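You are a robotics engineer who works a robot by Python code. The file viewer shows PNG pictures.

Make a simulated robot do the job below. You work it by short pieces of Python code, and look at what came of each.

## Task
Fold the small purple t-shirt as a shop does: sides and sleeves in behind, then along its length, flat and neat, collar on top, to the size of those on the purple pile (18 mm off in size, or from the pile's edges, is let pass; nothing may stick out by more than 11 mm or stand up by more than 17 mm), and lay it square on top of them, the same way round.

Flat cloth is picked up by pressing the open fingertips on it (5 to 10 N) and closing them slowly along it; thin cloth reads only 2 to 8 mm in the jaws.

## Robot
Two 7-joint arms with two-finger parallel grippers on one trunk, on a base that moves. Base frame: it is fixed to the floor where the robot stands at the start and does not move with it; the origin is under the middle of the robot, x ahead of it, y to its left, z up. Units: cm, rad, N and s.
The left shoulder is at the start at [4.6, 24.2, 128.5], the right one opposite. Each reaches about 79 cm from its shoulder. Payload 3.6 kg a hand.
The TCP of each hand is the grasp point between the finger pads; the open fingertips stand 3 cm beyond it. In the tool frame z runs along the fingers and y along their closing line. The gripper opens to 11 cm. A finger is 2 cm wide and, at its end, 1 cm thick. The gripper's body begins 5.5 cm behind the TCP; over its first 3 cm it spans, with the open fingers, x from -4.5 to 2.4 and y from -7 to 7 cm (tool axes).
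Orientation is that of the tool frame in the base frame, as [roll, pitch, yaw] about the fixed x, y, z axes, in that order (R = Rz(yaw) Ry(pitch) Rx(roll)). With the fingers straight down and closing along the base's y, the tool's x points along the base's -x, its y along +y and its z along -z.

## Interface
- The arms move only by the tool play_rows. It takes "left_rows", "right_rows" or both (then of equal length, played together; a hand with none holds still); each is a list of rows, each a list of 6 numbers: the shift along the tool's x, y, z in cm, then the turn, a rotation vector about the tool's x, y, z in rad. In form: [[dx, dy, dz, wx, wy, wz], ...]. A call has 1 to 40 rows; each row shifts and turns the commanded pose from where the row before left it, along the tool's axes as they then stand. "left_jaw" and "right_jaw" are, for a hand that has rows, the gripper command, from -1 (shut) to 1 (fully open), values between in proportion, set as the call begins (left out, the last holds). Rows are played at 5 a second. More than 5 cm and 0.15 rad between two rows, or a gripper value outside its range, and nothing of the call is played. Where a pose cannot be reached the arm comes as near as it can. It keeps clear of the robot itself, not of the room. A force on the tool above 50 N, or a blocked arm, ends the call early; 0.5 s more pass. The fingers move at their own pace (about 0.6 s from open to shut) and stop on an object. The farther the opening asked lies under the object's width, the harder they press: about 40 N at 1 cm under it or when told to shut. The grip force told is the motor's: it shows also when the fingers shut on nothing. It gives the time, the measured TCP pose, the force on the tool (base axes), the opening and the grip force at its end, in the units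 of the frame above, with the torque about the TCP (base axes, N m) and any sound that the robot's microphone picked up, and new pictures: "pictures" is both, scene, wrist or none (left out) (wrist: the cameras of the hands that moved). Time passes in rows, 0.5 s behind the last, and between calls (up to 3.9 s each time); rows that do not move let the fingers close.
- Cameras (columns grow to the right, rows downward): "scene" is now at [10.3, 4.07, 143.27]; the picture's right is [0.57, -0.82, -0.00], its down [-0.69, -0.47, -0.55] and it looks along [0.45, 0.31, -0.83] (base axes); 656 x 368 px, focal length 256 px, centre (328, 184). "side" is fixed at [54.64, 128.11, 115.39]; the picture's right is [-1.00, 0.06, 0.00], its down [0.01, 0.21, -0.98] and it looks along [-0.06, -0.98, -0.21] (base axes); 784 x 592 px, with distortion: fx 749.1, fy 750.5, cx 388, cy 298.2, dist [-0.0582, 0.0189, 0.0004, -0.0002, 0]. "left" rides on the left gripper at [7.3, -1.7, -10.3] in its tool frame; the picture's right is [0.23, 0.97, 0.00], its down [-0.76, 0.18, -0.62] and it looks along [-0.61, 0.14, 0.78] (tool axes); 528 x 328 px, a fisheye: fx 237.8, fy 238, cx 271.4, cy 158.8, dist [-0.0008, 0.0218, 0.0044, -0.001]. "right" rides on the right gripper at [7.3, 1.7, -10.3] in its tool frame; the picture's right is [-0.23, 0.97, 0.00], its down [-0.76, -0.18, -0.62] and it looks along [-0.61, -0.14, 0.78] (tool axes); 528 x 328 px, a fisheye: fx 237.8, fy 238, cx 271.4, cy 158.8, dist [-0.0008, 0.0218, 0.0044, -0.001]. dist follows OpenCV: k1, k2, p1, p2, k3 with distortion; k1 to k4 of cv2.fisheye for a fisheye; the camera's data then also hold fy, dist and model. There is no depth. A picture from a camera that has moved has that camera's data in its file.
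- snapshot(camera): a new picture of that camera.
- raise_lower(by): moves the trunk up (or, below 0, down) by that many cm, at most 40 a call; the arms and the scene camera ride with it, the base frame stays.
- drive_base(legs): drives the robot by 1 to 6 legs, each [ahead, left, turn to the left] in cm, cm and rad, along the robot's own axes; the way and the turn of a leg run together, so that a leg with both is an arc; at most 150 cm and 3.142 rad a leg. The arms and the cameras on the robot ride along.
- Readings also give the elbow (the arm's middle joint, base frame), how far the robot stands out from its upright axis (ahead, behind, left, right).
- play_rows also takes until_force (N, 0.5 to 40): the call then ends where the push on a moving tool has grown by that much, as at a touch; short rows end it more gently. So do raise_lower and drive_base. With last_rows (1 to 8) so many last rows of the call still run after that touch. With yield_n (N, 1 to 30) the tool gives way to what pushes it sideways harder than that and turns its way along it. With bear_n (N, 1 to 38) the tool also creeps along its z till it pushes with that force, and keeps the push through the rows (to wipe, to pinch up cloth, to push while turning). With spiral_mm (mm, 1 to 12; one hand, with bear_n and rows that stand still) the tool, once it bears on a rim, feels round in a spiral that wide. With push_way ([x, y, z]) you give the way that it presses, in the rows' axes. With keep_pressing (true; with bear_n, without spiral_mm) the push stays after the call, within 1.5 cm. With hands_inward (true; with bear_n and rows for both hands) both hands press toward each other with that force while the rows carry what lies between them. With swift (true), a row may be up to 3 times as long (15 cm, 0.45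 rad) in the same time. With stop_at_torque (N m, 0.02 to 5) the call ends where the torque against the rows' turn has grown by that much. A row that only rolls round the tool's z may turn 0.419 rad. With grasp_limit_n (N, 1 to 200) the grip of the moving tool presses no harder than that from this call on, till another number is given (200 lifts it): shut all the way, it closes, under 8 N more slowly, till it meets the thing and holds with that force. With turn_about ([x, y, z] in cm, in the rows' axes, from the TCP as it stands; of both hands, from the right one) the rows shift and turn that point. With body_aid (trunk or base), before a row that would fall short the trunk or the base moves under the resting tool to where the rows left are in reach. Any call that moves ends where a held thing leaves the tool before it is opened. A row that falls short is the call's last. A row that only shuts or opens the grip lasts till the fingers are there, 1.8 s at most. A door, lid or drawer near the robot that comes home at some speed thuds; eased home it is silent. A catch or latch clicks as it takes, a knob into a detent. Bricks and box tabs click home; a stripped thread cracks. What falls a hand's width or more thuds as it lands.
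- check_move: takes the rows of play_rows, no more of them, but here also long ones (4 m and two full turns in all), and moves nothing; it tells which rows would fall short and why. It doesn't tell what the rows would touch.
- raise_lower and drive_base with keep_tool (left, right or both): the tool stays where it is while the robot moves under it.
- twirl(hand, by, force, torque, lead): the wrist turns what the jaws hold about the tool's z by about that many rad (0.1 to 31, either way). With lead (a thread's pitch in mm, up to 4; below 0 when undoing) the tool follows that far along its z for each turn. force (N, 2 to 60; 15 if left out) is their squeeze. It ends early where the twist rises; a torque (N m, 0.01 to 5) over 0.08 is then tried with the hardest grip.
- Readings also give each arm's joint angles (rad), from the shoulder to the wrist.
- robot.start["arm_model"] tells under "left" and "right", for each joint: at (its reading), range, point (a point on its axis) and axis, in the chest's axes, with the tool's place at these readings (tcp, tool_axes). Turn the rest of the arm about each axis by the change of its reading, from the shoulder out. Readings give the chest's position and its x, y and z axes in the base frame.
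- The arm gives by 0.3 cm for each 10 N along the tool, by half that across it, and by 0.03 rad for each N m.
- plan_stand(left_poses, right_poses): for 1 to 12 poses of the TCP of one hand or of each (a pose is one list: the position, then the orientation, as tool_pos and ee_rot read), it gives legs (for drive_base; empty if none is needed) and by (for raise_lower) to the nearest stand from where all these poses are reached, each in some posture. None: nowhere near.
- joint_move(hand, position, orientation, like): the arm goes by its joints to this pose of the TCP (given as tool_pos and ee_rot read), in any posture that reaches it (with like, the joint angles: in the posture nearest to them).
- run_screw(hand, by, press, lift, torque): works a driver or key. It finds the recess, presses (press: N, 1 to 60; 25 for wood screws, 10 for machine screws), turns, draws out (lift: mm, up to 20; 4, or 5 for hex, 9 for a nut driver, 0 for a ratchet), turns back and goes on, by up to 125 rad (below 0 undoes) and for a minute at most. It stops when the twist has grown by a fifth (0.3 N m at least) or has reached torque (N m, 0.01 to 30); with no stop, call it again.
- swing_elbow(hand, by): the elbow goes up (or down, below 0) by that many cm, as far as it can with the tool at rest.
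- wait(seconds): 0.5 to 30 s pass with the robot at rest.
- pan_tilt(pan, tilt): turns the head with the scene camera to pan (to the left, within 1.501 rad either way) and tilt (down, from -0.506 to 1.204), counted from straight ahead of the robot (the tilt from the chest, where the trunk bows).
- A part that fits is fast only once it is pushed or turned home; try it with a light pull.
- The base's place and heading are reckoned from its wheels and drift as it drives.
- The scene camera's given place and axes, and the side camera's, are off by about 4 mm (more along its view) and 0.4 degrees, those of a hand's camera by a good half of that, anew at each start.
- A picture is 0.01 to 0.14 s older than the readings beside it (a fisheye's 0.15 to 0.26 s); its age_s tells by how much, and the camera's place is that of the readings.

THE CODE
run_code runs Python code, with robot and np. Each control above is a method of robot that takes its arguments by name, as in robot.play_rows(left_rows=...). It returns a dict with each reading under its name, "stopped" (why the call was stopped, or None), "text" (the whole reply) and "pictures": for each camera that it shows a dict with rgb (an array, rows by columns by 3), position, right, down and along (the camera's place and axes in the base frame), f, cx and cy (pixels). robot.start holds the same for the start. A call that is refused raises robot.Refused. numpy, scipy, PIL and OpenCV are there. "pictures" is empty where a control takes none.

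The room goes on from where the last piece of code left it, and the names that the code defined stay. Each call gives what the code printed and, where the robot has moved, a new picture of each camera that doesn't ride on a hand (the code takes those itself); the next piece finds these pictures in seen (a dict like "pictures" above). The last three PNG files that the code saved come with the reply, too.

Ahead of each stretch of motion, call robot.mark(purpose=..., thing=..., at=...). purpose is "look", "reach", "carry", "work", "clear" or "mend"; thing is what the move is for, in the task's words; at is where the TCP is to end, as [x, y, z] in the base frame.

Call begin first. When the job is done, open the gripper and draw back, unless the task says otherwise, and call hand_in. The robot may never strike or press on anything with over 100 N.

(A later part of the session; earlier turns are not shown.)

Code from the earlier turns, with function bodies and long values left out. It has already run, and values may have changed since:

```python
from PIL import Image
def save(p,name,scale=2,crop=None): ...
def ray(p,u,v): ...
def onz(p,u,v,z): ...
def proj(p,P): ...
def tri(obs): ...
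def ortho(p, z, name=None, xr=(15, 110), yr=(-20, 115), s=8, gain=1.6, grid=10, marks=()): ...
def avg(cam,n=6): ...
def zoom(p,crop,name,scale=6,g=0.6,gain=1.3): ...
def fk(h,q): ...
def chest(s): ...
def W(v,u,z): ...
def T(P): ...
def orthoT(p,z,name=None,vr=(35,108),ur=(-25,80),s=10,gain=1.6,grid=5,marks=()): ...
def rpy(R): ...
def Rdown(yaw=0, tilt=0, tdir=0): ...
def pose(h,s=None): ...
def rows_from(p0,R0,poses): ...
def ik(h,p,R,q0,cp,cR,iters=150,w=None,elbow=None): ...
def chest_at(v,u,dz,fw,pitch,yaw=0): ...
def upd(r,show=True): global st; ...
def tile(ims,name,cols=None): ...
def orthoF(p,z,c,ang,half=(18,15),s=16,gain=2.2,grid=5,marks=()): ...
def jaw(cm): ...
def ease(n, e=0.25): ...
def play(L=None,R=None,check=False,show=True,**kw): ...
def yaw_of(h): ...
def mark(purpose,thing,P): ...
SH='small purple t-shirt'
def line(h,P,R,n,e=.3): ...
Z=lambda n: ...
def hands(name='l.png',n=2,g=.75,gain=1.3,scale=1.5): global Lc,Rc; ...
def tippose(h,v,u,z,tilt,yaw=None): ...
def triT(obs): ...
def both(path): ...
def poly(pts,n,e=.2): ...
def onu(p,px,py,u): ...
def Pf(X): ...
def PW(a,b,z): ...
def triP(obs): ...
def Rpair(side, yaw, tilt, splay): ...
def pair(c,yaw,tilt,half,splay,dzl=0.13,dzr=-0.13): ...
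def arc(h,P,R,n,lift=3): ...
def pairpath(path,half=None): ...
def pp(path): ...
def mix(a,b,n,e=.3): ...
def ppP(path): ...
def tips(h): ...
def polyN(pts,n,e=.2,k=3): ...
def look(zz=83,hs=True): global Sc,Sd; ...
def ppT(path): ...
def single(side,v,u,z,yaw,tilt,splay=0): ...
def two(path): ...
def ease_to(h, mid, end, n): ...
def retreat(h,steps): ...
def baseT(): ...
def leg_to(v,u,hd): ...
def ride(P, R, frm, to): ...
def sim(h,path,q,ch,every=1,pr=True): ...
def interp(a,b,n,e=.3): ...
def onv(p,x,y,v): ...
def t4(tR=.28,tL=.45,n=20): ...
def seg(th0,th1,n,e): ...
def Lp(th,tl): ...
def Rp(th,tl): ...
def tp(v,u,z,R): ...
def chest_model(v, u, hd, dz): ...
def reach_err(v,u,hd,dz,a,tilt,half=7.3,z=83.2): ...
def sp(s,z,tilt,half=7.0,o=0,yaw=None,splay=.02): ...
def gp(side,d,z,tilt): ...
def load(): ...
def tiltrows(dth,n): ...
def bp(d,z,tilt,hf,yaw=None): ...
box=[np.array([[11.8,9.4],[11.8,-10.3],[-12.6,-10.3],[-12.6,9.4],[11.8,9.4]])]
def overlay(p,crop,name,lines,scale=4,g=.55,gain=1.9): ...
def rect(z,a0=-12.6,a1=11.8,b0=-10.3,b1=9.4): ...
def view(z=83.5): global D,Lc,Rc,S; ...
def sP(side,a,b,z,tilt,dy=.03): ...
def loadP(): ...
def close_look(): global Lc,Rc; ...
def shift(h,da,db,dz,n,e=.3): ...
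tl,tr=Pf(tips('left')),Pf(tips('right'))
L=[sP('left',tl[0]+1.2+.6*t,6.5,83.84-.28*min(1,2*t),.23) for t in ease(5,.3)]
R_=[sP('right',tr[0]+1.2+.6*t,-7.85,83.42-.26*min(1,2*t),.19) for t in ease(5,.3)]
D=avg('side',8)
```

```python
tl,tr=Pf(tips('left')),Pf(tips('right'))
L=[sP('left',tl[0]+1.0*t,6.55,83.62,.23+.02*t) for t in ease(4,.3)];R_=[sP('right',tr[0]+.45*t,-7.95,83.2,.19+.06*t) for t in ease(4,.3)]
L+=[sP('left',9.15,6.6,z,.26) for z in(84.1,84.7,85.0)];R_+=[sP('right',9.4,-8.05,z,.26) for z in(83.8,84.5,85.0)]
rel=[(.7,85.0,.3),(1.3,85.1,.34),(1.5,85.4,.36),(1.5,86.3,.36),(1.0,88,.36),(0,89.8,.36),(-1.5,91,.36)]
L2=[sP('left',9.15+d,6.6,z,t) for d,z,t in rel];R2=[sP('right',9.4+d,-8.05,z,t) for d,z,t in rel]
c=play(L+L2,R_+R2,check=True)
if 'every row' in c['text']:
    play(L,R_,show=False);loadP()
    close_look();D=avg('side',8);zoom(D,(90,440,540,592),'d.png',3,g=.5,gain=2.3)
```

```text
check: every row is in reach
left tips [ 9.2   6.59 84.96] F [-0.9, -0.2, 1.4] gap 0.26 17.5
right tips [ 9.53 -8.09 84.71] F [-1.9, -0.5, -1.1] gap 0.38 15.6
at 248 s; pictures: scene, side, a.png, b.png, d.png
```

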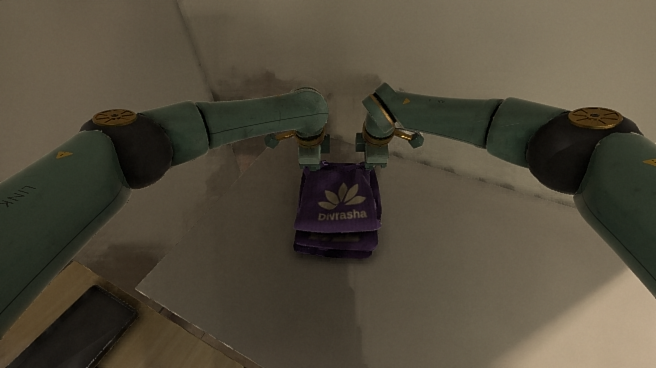

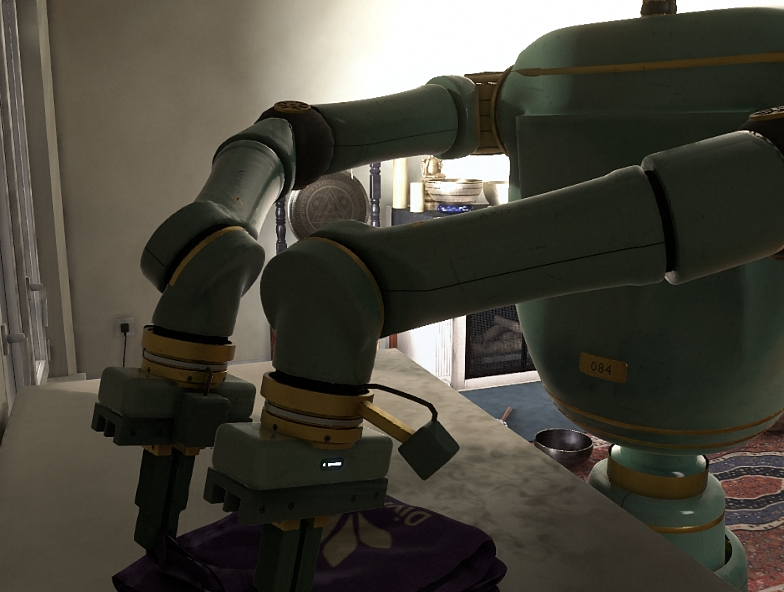

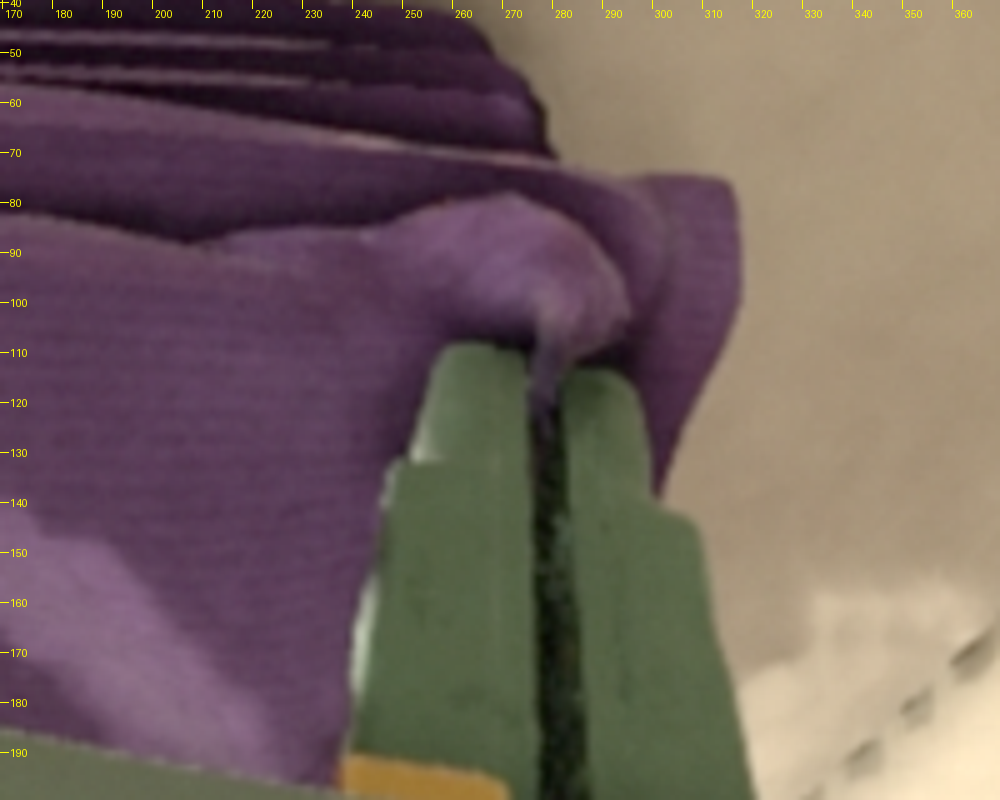

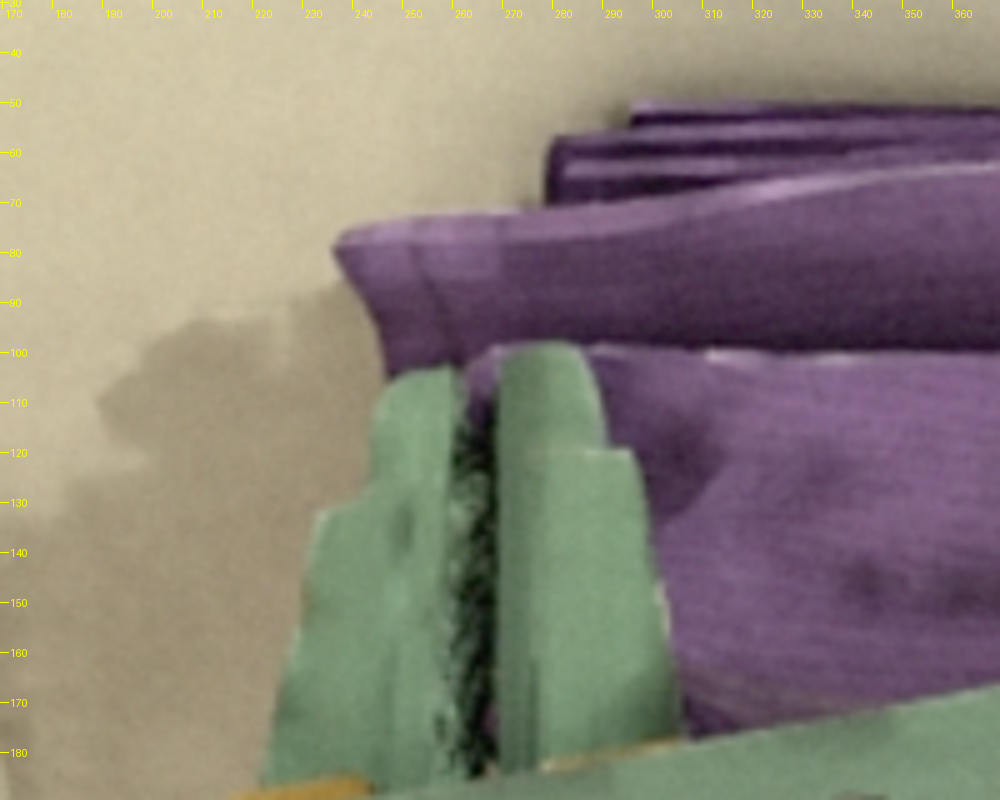

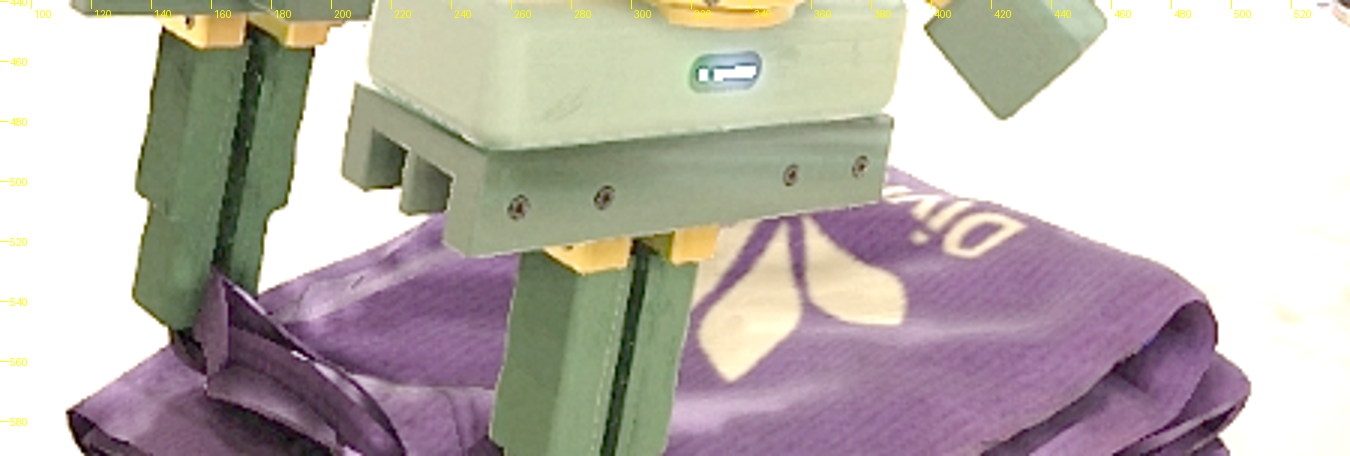

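```python
mark('clear',SH,L2[-1][0])
play(L2,R2,left_jaw=jaw(4.6),right_jaw=jaw(4.6),show=False);loadP()
Lc=avg('left',8);Rc=avg('right',8);S=avg('scene',10);D=avg('side',8)
tile([orthoF(p,z,(56,76),0.7,half=(17,14),gain=g,marks=box) for p,g,z in((Lc,2.5,83.7),(S,2.6,83.7),(Rc,2.6,83.7))],'o1.png')
zoom(D,(90,440,540,592),'d.png',3,g=.5,gain=2.3)
ims=[Image.fromarray((255*np.clip((p['rgb']/255)**.7*1.8,0,1)).astype(np.uint8)).crop((60,0,460,230)).resize((1000,575),Image.LANCZOS) for p in(Lc,Rc)];tile(ims,'l.png',1)
```

```text
left tips [ 7.61  6.61 91.12] F [-1.1, -0.2, 1.5] gap 4.56 0.0
right tips [ 7.91 -7.99 90.8 ] F [-1.3, -0.4, -1.3] gap 4.56 0.0
at 250 s; pictures: scene, side, o1.png, d.png, l.png
```

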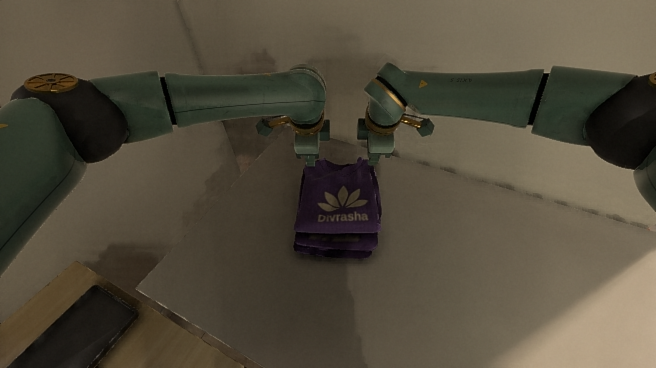

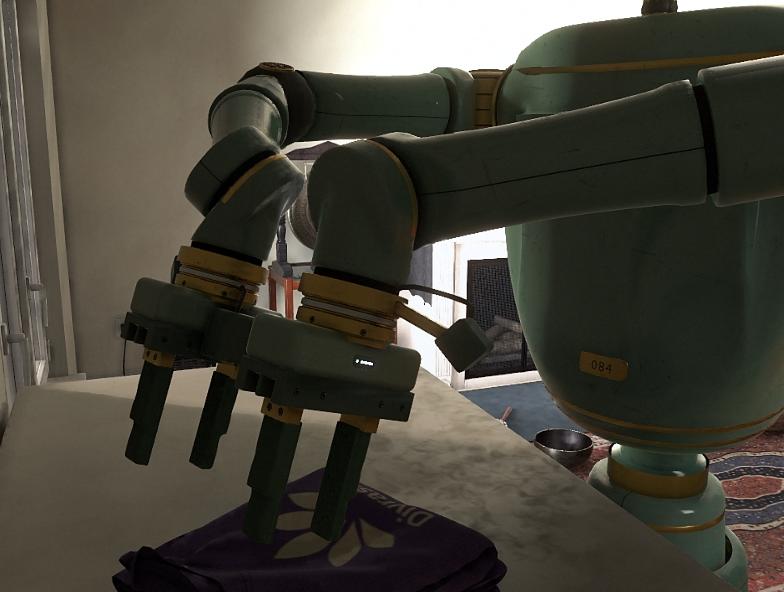

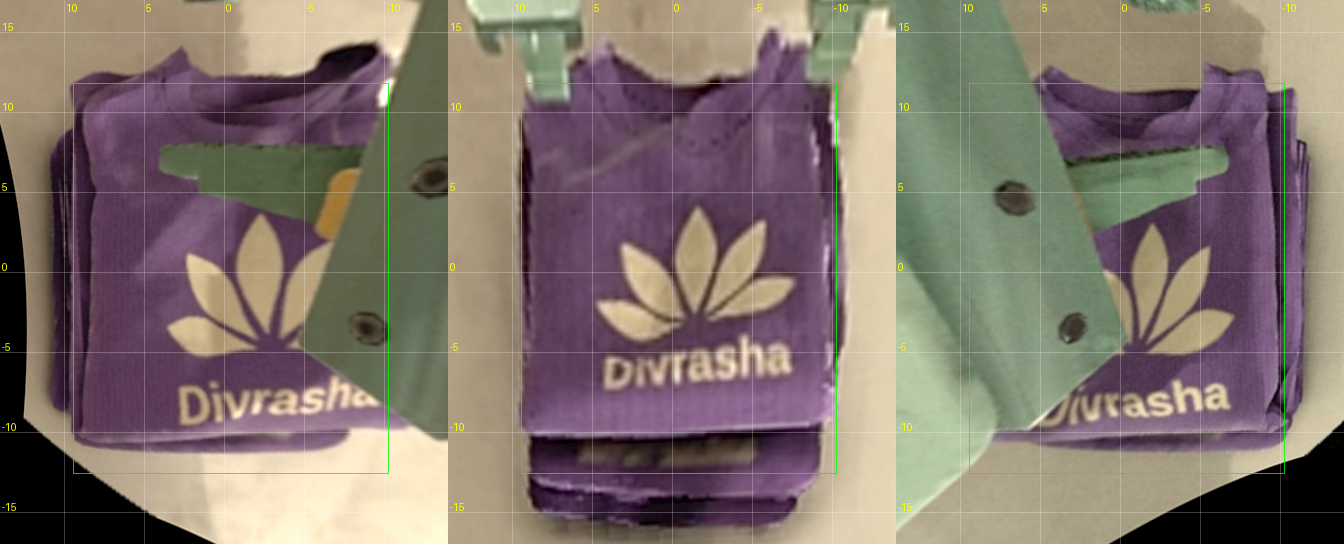

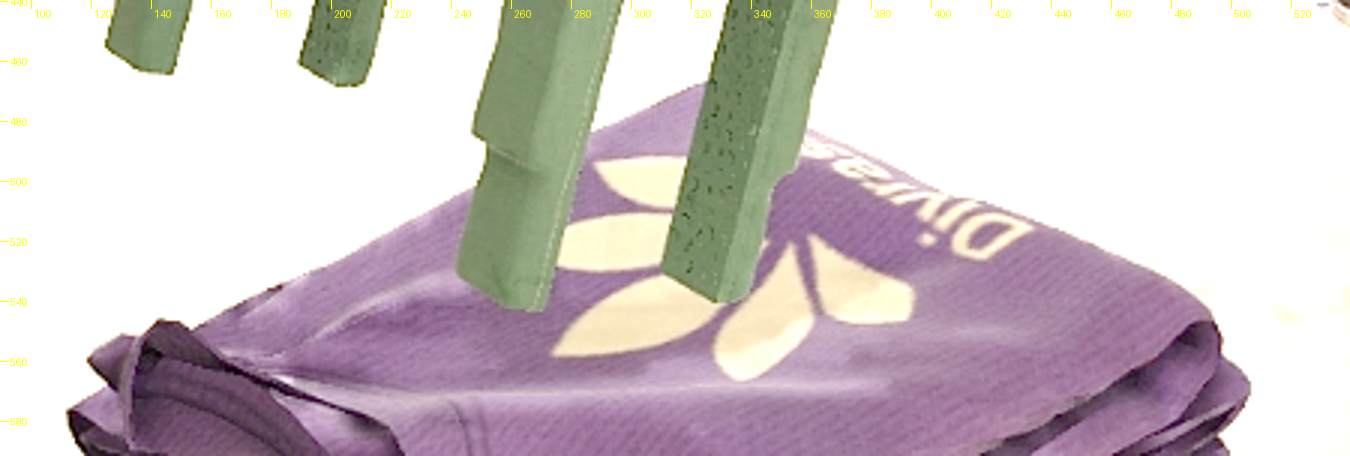

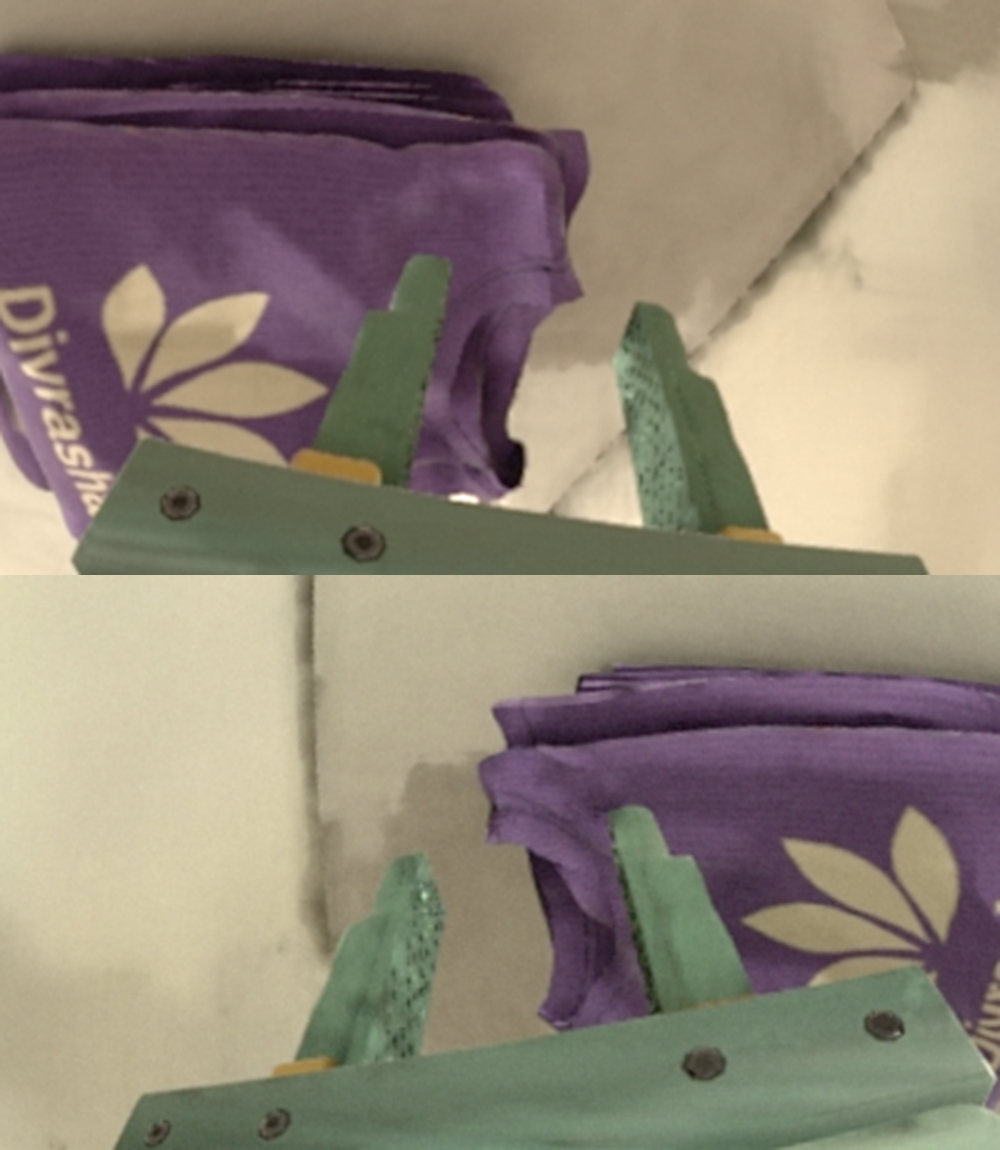

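```python
zoom(Lc,(180,25,320,210),'a.png',6,g=.7,gain=1.9);zoom(Rc,(235,25,375,200),'b.png',6,g=.7,gain=2.0);zoom(D,(100,515,260,592),'d.png',7,g=.5,gain=2.3)
```

```text
at 250 s; pictures: a.png, b.png, d.png
```

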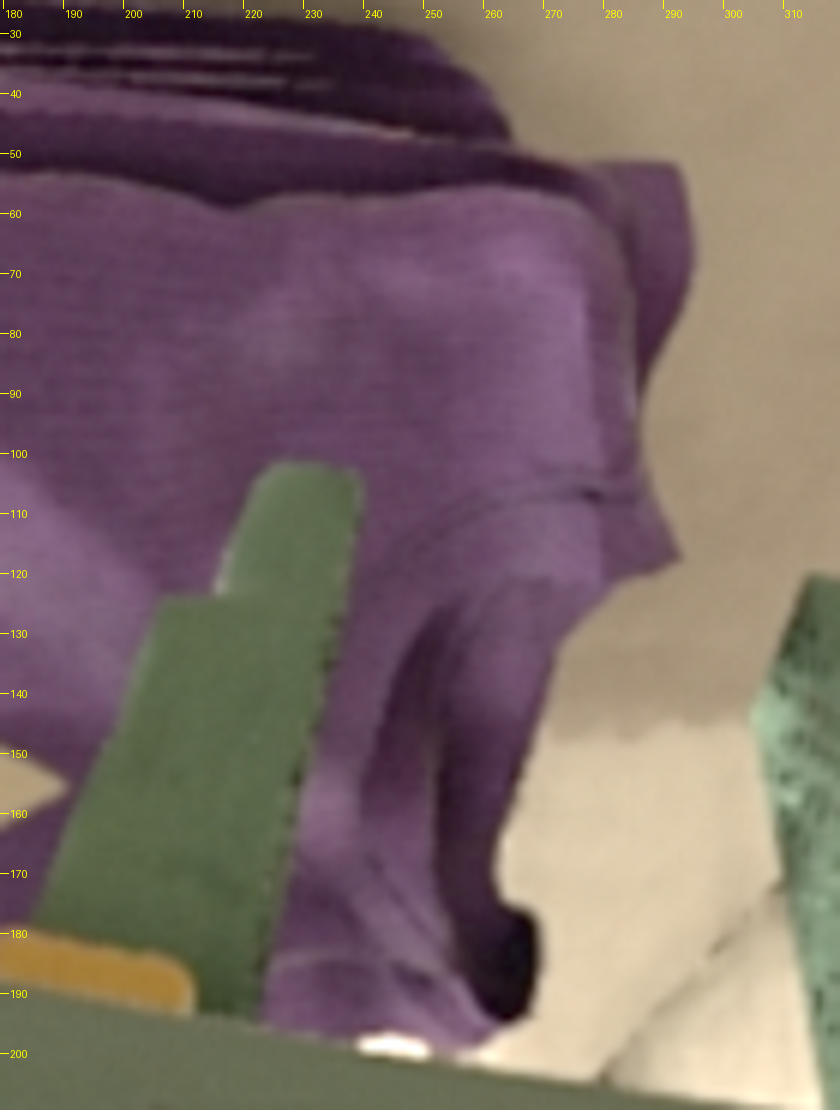

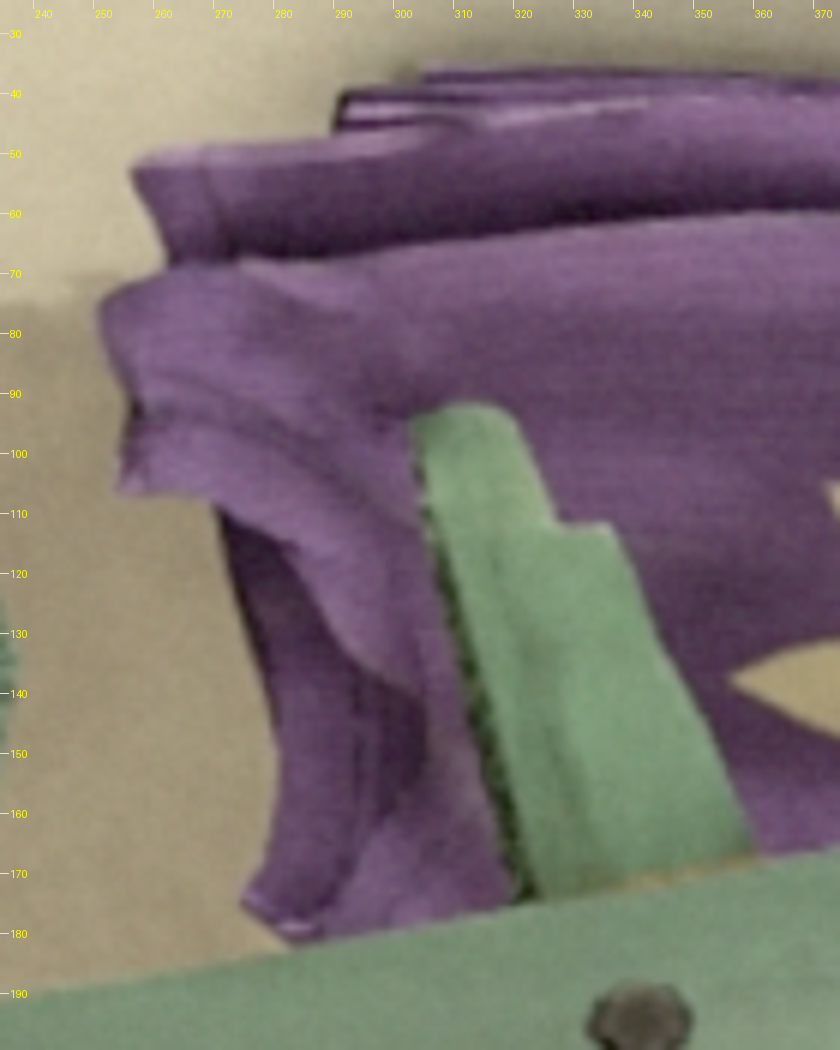

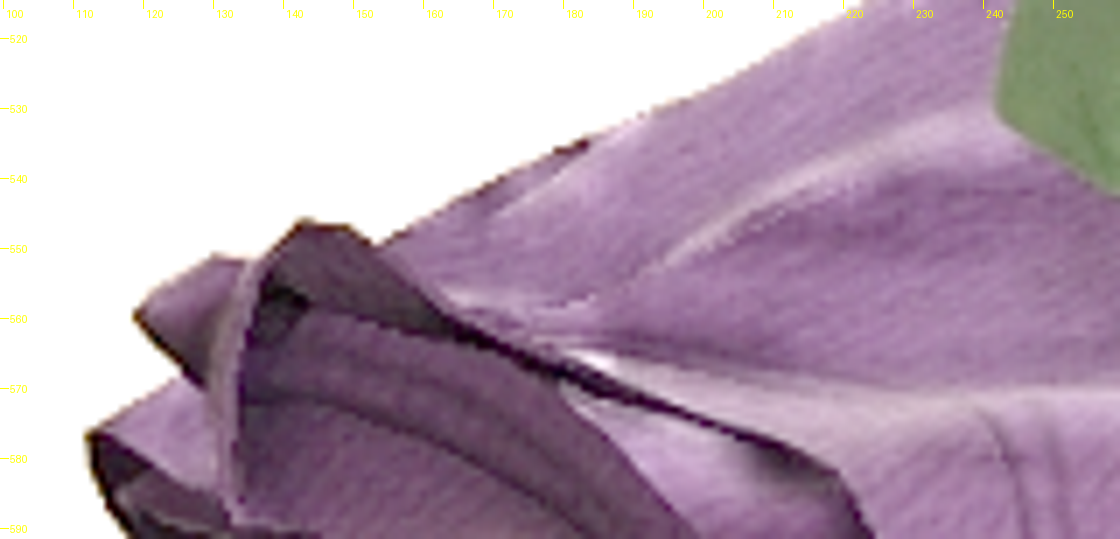

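```python
print('hem R',triP([(Rc,256.5,53),(D,112,577)]))
print('shoulder R',triP([(Rc,251,75),(D,118.5,559.5)]))
print('neck R top',triP([(Rc,254.5,106),(D,143,546)]),triP([(Lc,265,194),(D,143,546)]))
print('neck L',triP([(Lc,293,117.5),(Rc,275,175)]))
print('print tip',triP([(Lc,191,155.5),(Rc,356,137.5)]),triP([(Lc,191,155.5),(D,274,558)]),triP([(Rc,356,137.5),(D,274,558)]))
for z in(82.7,83.3,84,84.6):print(z,'hem L',Pf(onz(Lc,292,52,z)).round(1),'sh L',Pf(onz(Lc,279,60,z)).round(1))
zoom(S,(280,145,395,270),'s.png',8,g=.55,gain=2.1)
```

```text
hem R (array([ 12.41, -10.6 ,  82.42]), [0.3, 0.3])
shoulder R (array([12.36, -9.13, 84.57]), [0.29, 0.29])
neck R top (array([11.58, -6.84, 86.42]), [0.1, 0.1]) (array([12.  , -5.93, 86.83]), [0.17, 0.17])
neck L (array([12.76,  3.46, 84.79]), [0.49, 0.49])
print tip (array([ 3.37, -2.11, 83.87]), [0.29, 0.29]) (array([ 3.65, -1.85, 84.33]), [0.09, 0.09]) (array([ 3.2 , -2.36, 84.05]), [0.15, 0.15])
82.7 hem L [12.2  9.4 82.7] sh L [11.1  8.4 82.7]
83.3 hem L [11.8  9.6 83.3] sh L [10.8  8.6 83.3]
84 hem L [11.4  9.7 84. ] sh L [10.4  8.8 84. ]
84.6 hem L [11.1  9.8 84.6] sh L [10.1  8.9 84.6]
at 250 s; pictures: s.png
```

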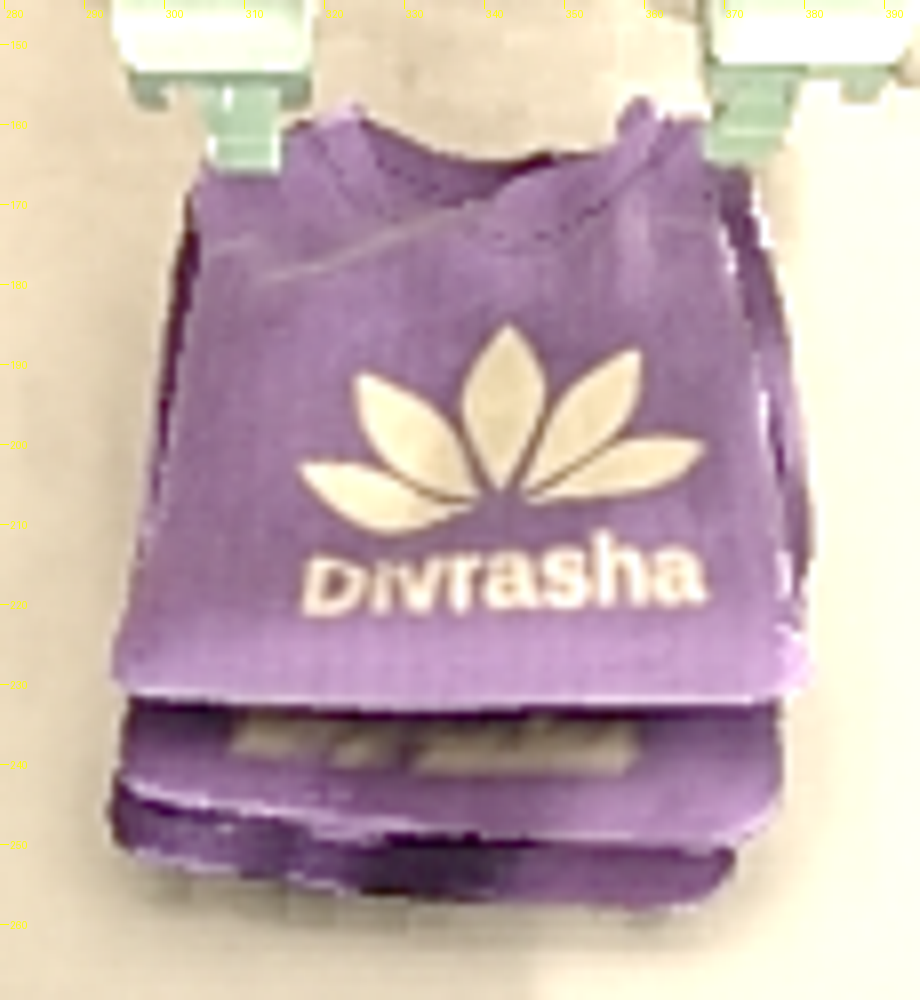

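```python
L=line('left',*sP('left',9.1,6.6,84.3,.27),8);R_=line('right',*sP('right',9.7,-7.7,84.1,.27),8)
L+=[sP('left',9.1,6.6,z,.27) for z in(83.95,83.8,83.75)];R_+=[sP('right',9.7,-7.7,z,.27) for z in(83.65,83.45,83.4)]
mark('work',SH,R_[-1][0])
c=play(L,R_,check=True)
play(L,R_,left_jaw=-1,right_jaw=-1,show=False);loadP()
close_look()
```

```text
check: every row is in reach
left tips [ 9.16  6.61 83.93] F [-1.2, -0.1, 2.2] gap 0.0 30.8
right tips [ 9.7  -7.7  83.33] F [-1.8, -0.7, -0.6] gap 0.0 31.0
at 253 s; pictures: scene, side, a.png, b.png
```

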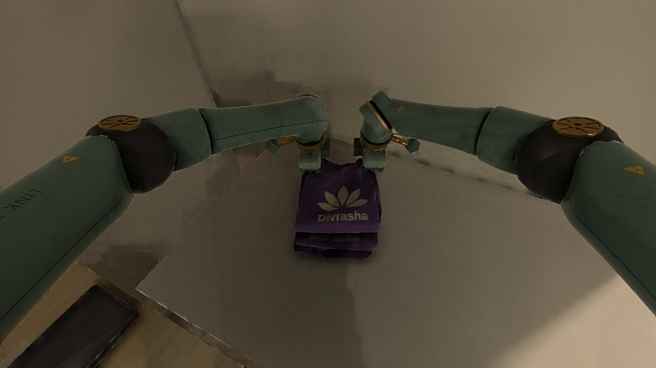

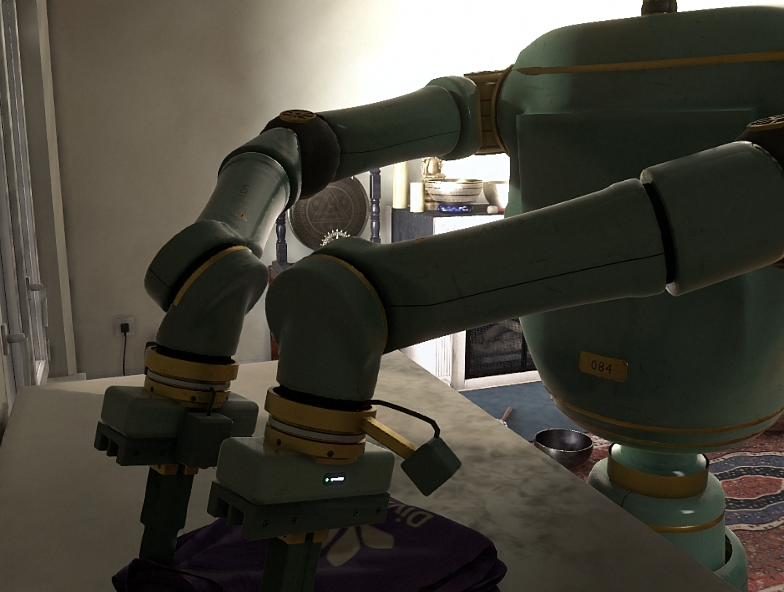

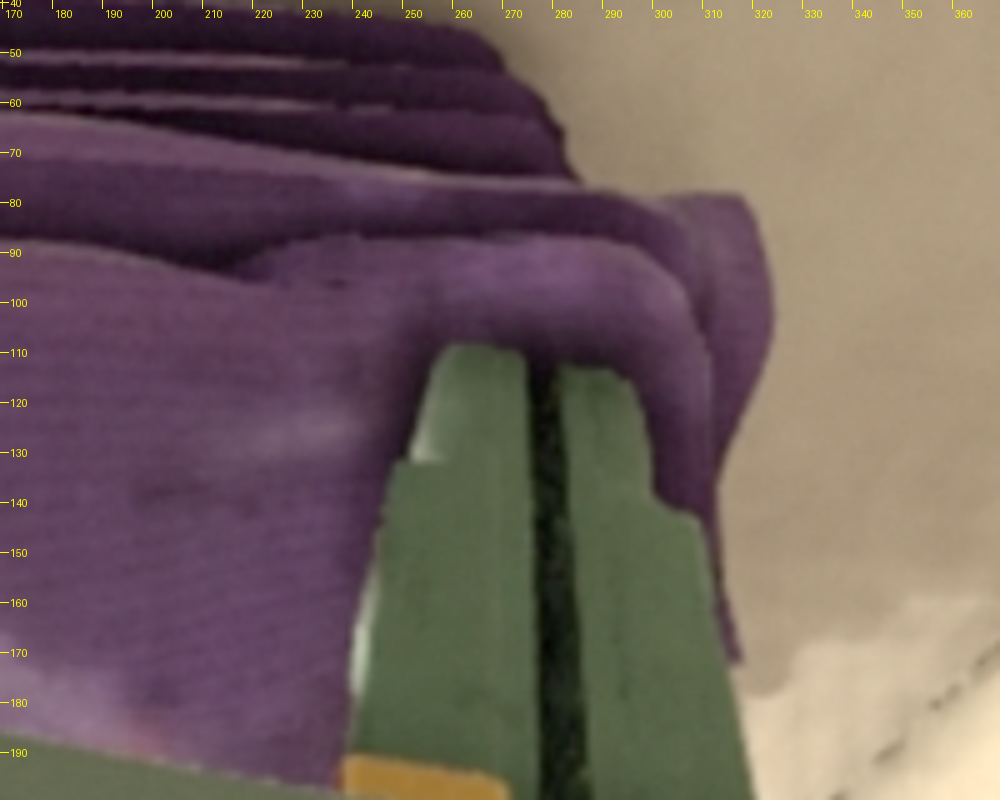

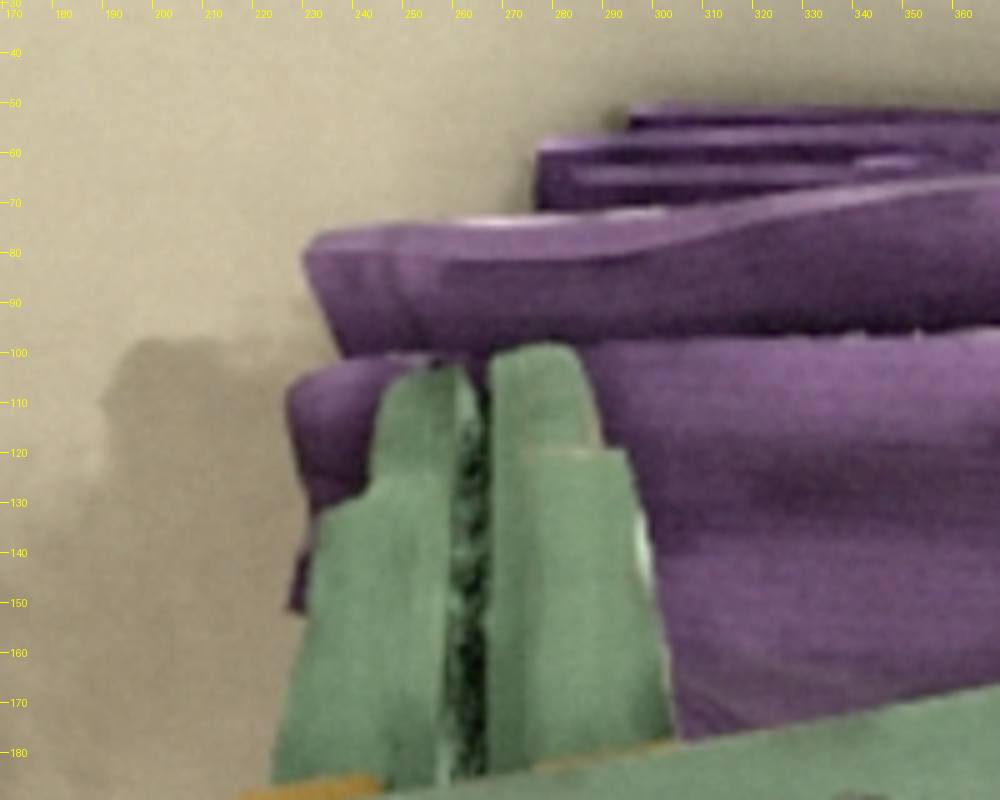

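```python
L=[sP('left',9.1,6.6,83.55,.27)]+[sP('left',9.1+.9*t,6.6+.15*t,83.5,.27+.02*t) for t in ease(5,.3)]
R_=[sP('right',9.7,-7.7,83.15,.27)]+[sP('right',9.7-.1*t,-7.7-1.4*t,83.05,.27) for t in ease(5,.3)]
play(L,R_,show=False);loadP();close_look()
L=[sP('left',10.0-d,6.75,z,.29) for d,z in((0,84.2),(0,85.5),(.3,87.3),(1,89),(1.8,90))];R_=[sP('right',9.6-d,-9.1+.3*d,z,.27) for d,z in((0,83.9),(0,85.4),(.2,87.3),(.7,89),(1.4,90))]
play(L,R_,show=False)
Lc=avg('left',8);Rc=avg('right',8);S=avg('scene',10);D=avg('side',8)
tile([orthoF(p,z,(56,76),0.7,half=(17,14),gain=g,marks=box) for p,g,z in((Lc,2.5,83.7),(S,2.6,83.7),(Rc,2.6,83.7))],'o1.png')
zoom(D,(90,440,540,592),'d.png',3,g=.5,gain=2.3)
ims=[Image.fromarray((255*np.clip((p['rgb']/255)**.7*1.8,0,1)).astype(np.uint8)).crop((60,0,460,230)).resize((1000,575),Image.LANCZOS) for p in(Lc,Rc)];tile(ims,'l.png',1)
```

```text
left tips [ 9.93  6.67 83.69] F [-2.0, -0.8, 3.4] gap 0.0 30.7
right tips [ 9.59 -9.07 83.  ] F [-2.4, 0.3, 0.6] gap 0.0 30.6
at 256 s; pictures: scene, side, o1.png, d.png, l.png
```

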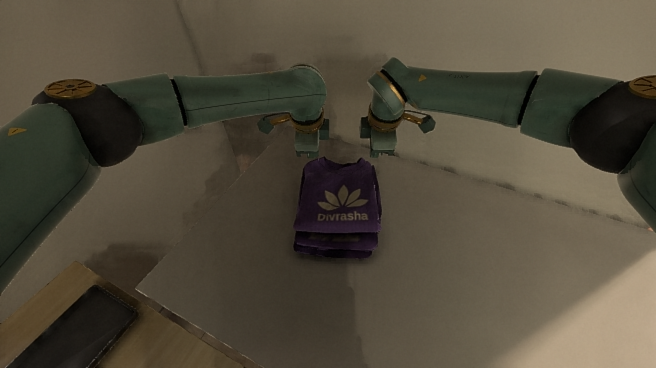

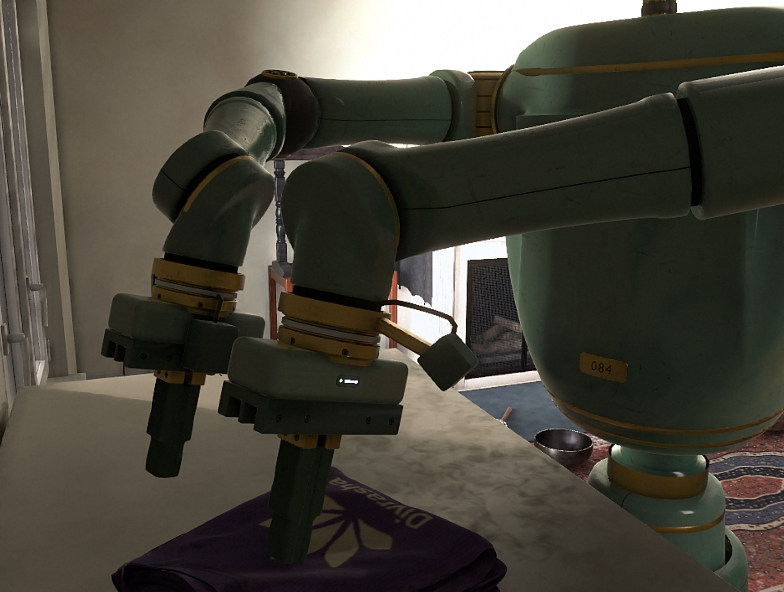

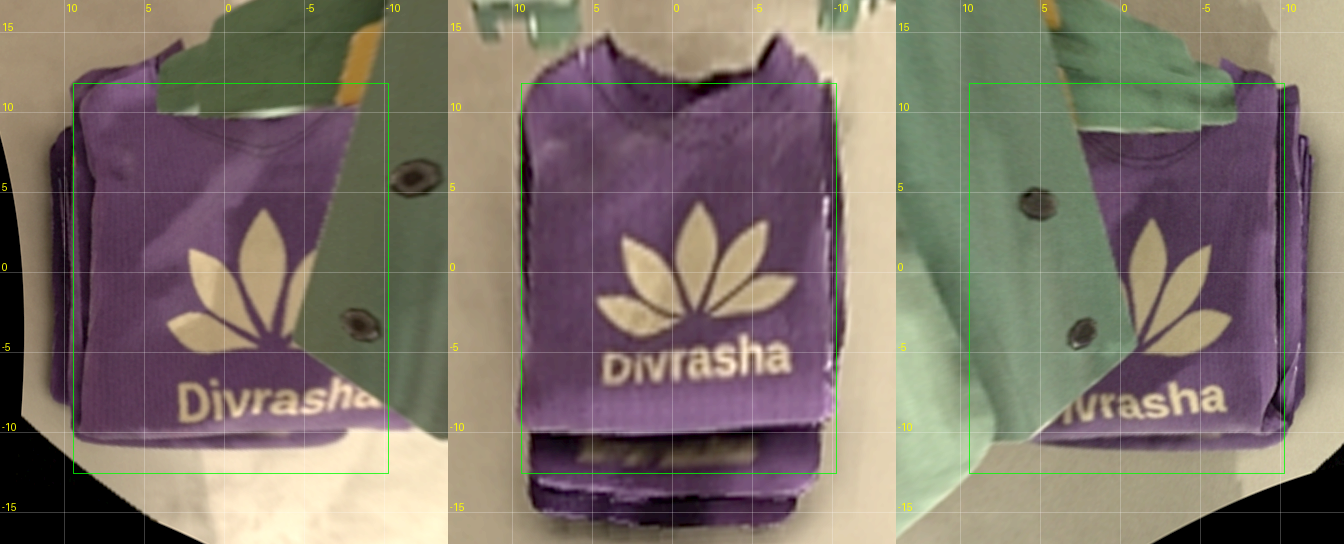

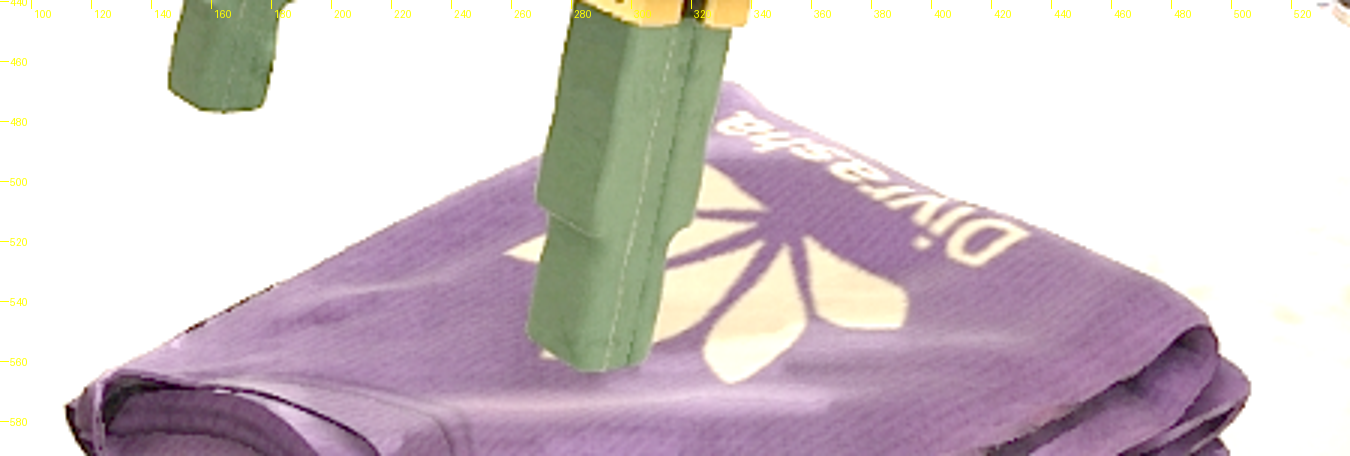

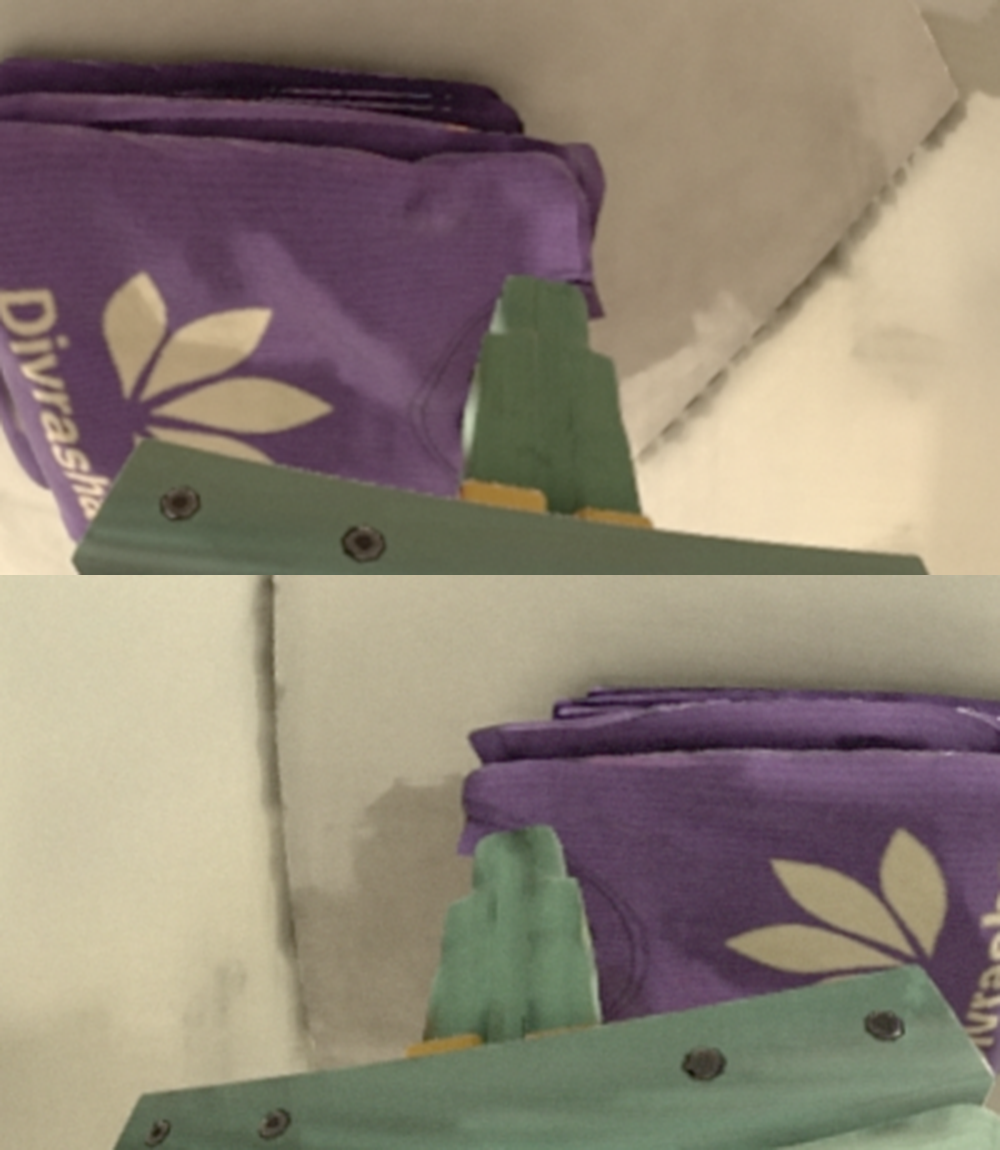

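```python
bL,bR=6.2,-7.4
mark('reach',SH,sP('left',-8.6,bL,83,.15,0)[0])
def fp(side,a,z,tilt): return sP(side,a,bL if side=='left' else bR,z,tilt,0.0)
L=arc('left',*fp('left',-8.6,86.3,.15),10);R_=arc('right',*fp('right',-8.5,86.3,.15),10)
test=[(-8.6,83,.15),(-6.6,83,.3),(-9,84,.6),(-10.5,86.5,.6)]
c=play(L+[fp('left',*q) for q in test],R_+[fp('right',*q) for q in test],check=True)
play(L,R_,left_jaw=jaw(4.8),right_jaw=jaw(4.8),show=False);loadP()
Lc=avg('left',8);Rc=avg('right',8);S=avg('scene',8);D=avg('side',8)
tile([orthoF(p,z,(56,76),0.7,half=(17,14),gain=g,marks=box) for p,g,z in((Lc,2.5,83.7),(S,2.6,83.7),(Rc,2.6,83.7))],'o1.png')
ims=[Image.fromarray((255*np.clip((p['rgb']/255)**.7*1.8,0,1)).astype(np.uint8)).crop((60,0,500,230)).resize((1100,575),Image.LANCZOS) for p in(Lc,Rc)];tile(ims,'l.png',1)
zoom(D,(90,440,540,592),'d.png',3,g=.5,gain=2.3)
```

```text
check: right hand would fall short: row 13, 14 (row 13: joint 5, 7 at its end (1 is at the shoulder); short by 0.8 cm and 0.07 rad; another posture of the arm reaches the last pose; with body_aid the robot looks for a place from which the rows are in reach)
left tips [-8.6   6.27 86.37] F [-0.8, 0.0, 1.8] gap 4.82 0.1
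right tips [-8.54 -7.37 86.08] F [-1.3, -0.6, -0.7] gap 4.78 0.0
at 258 s; pictures: scene, side, o1.png, l.png, d.png
```

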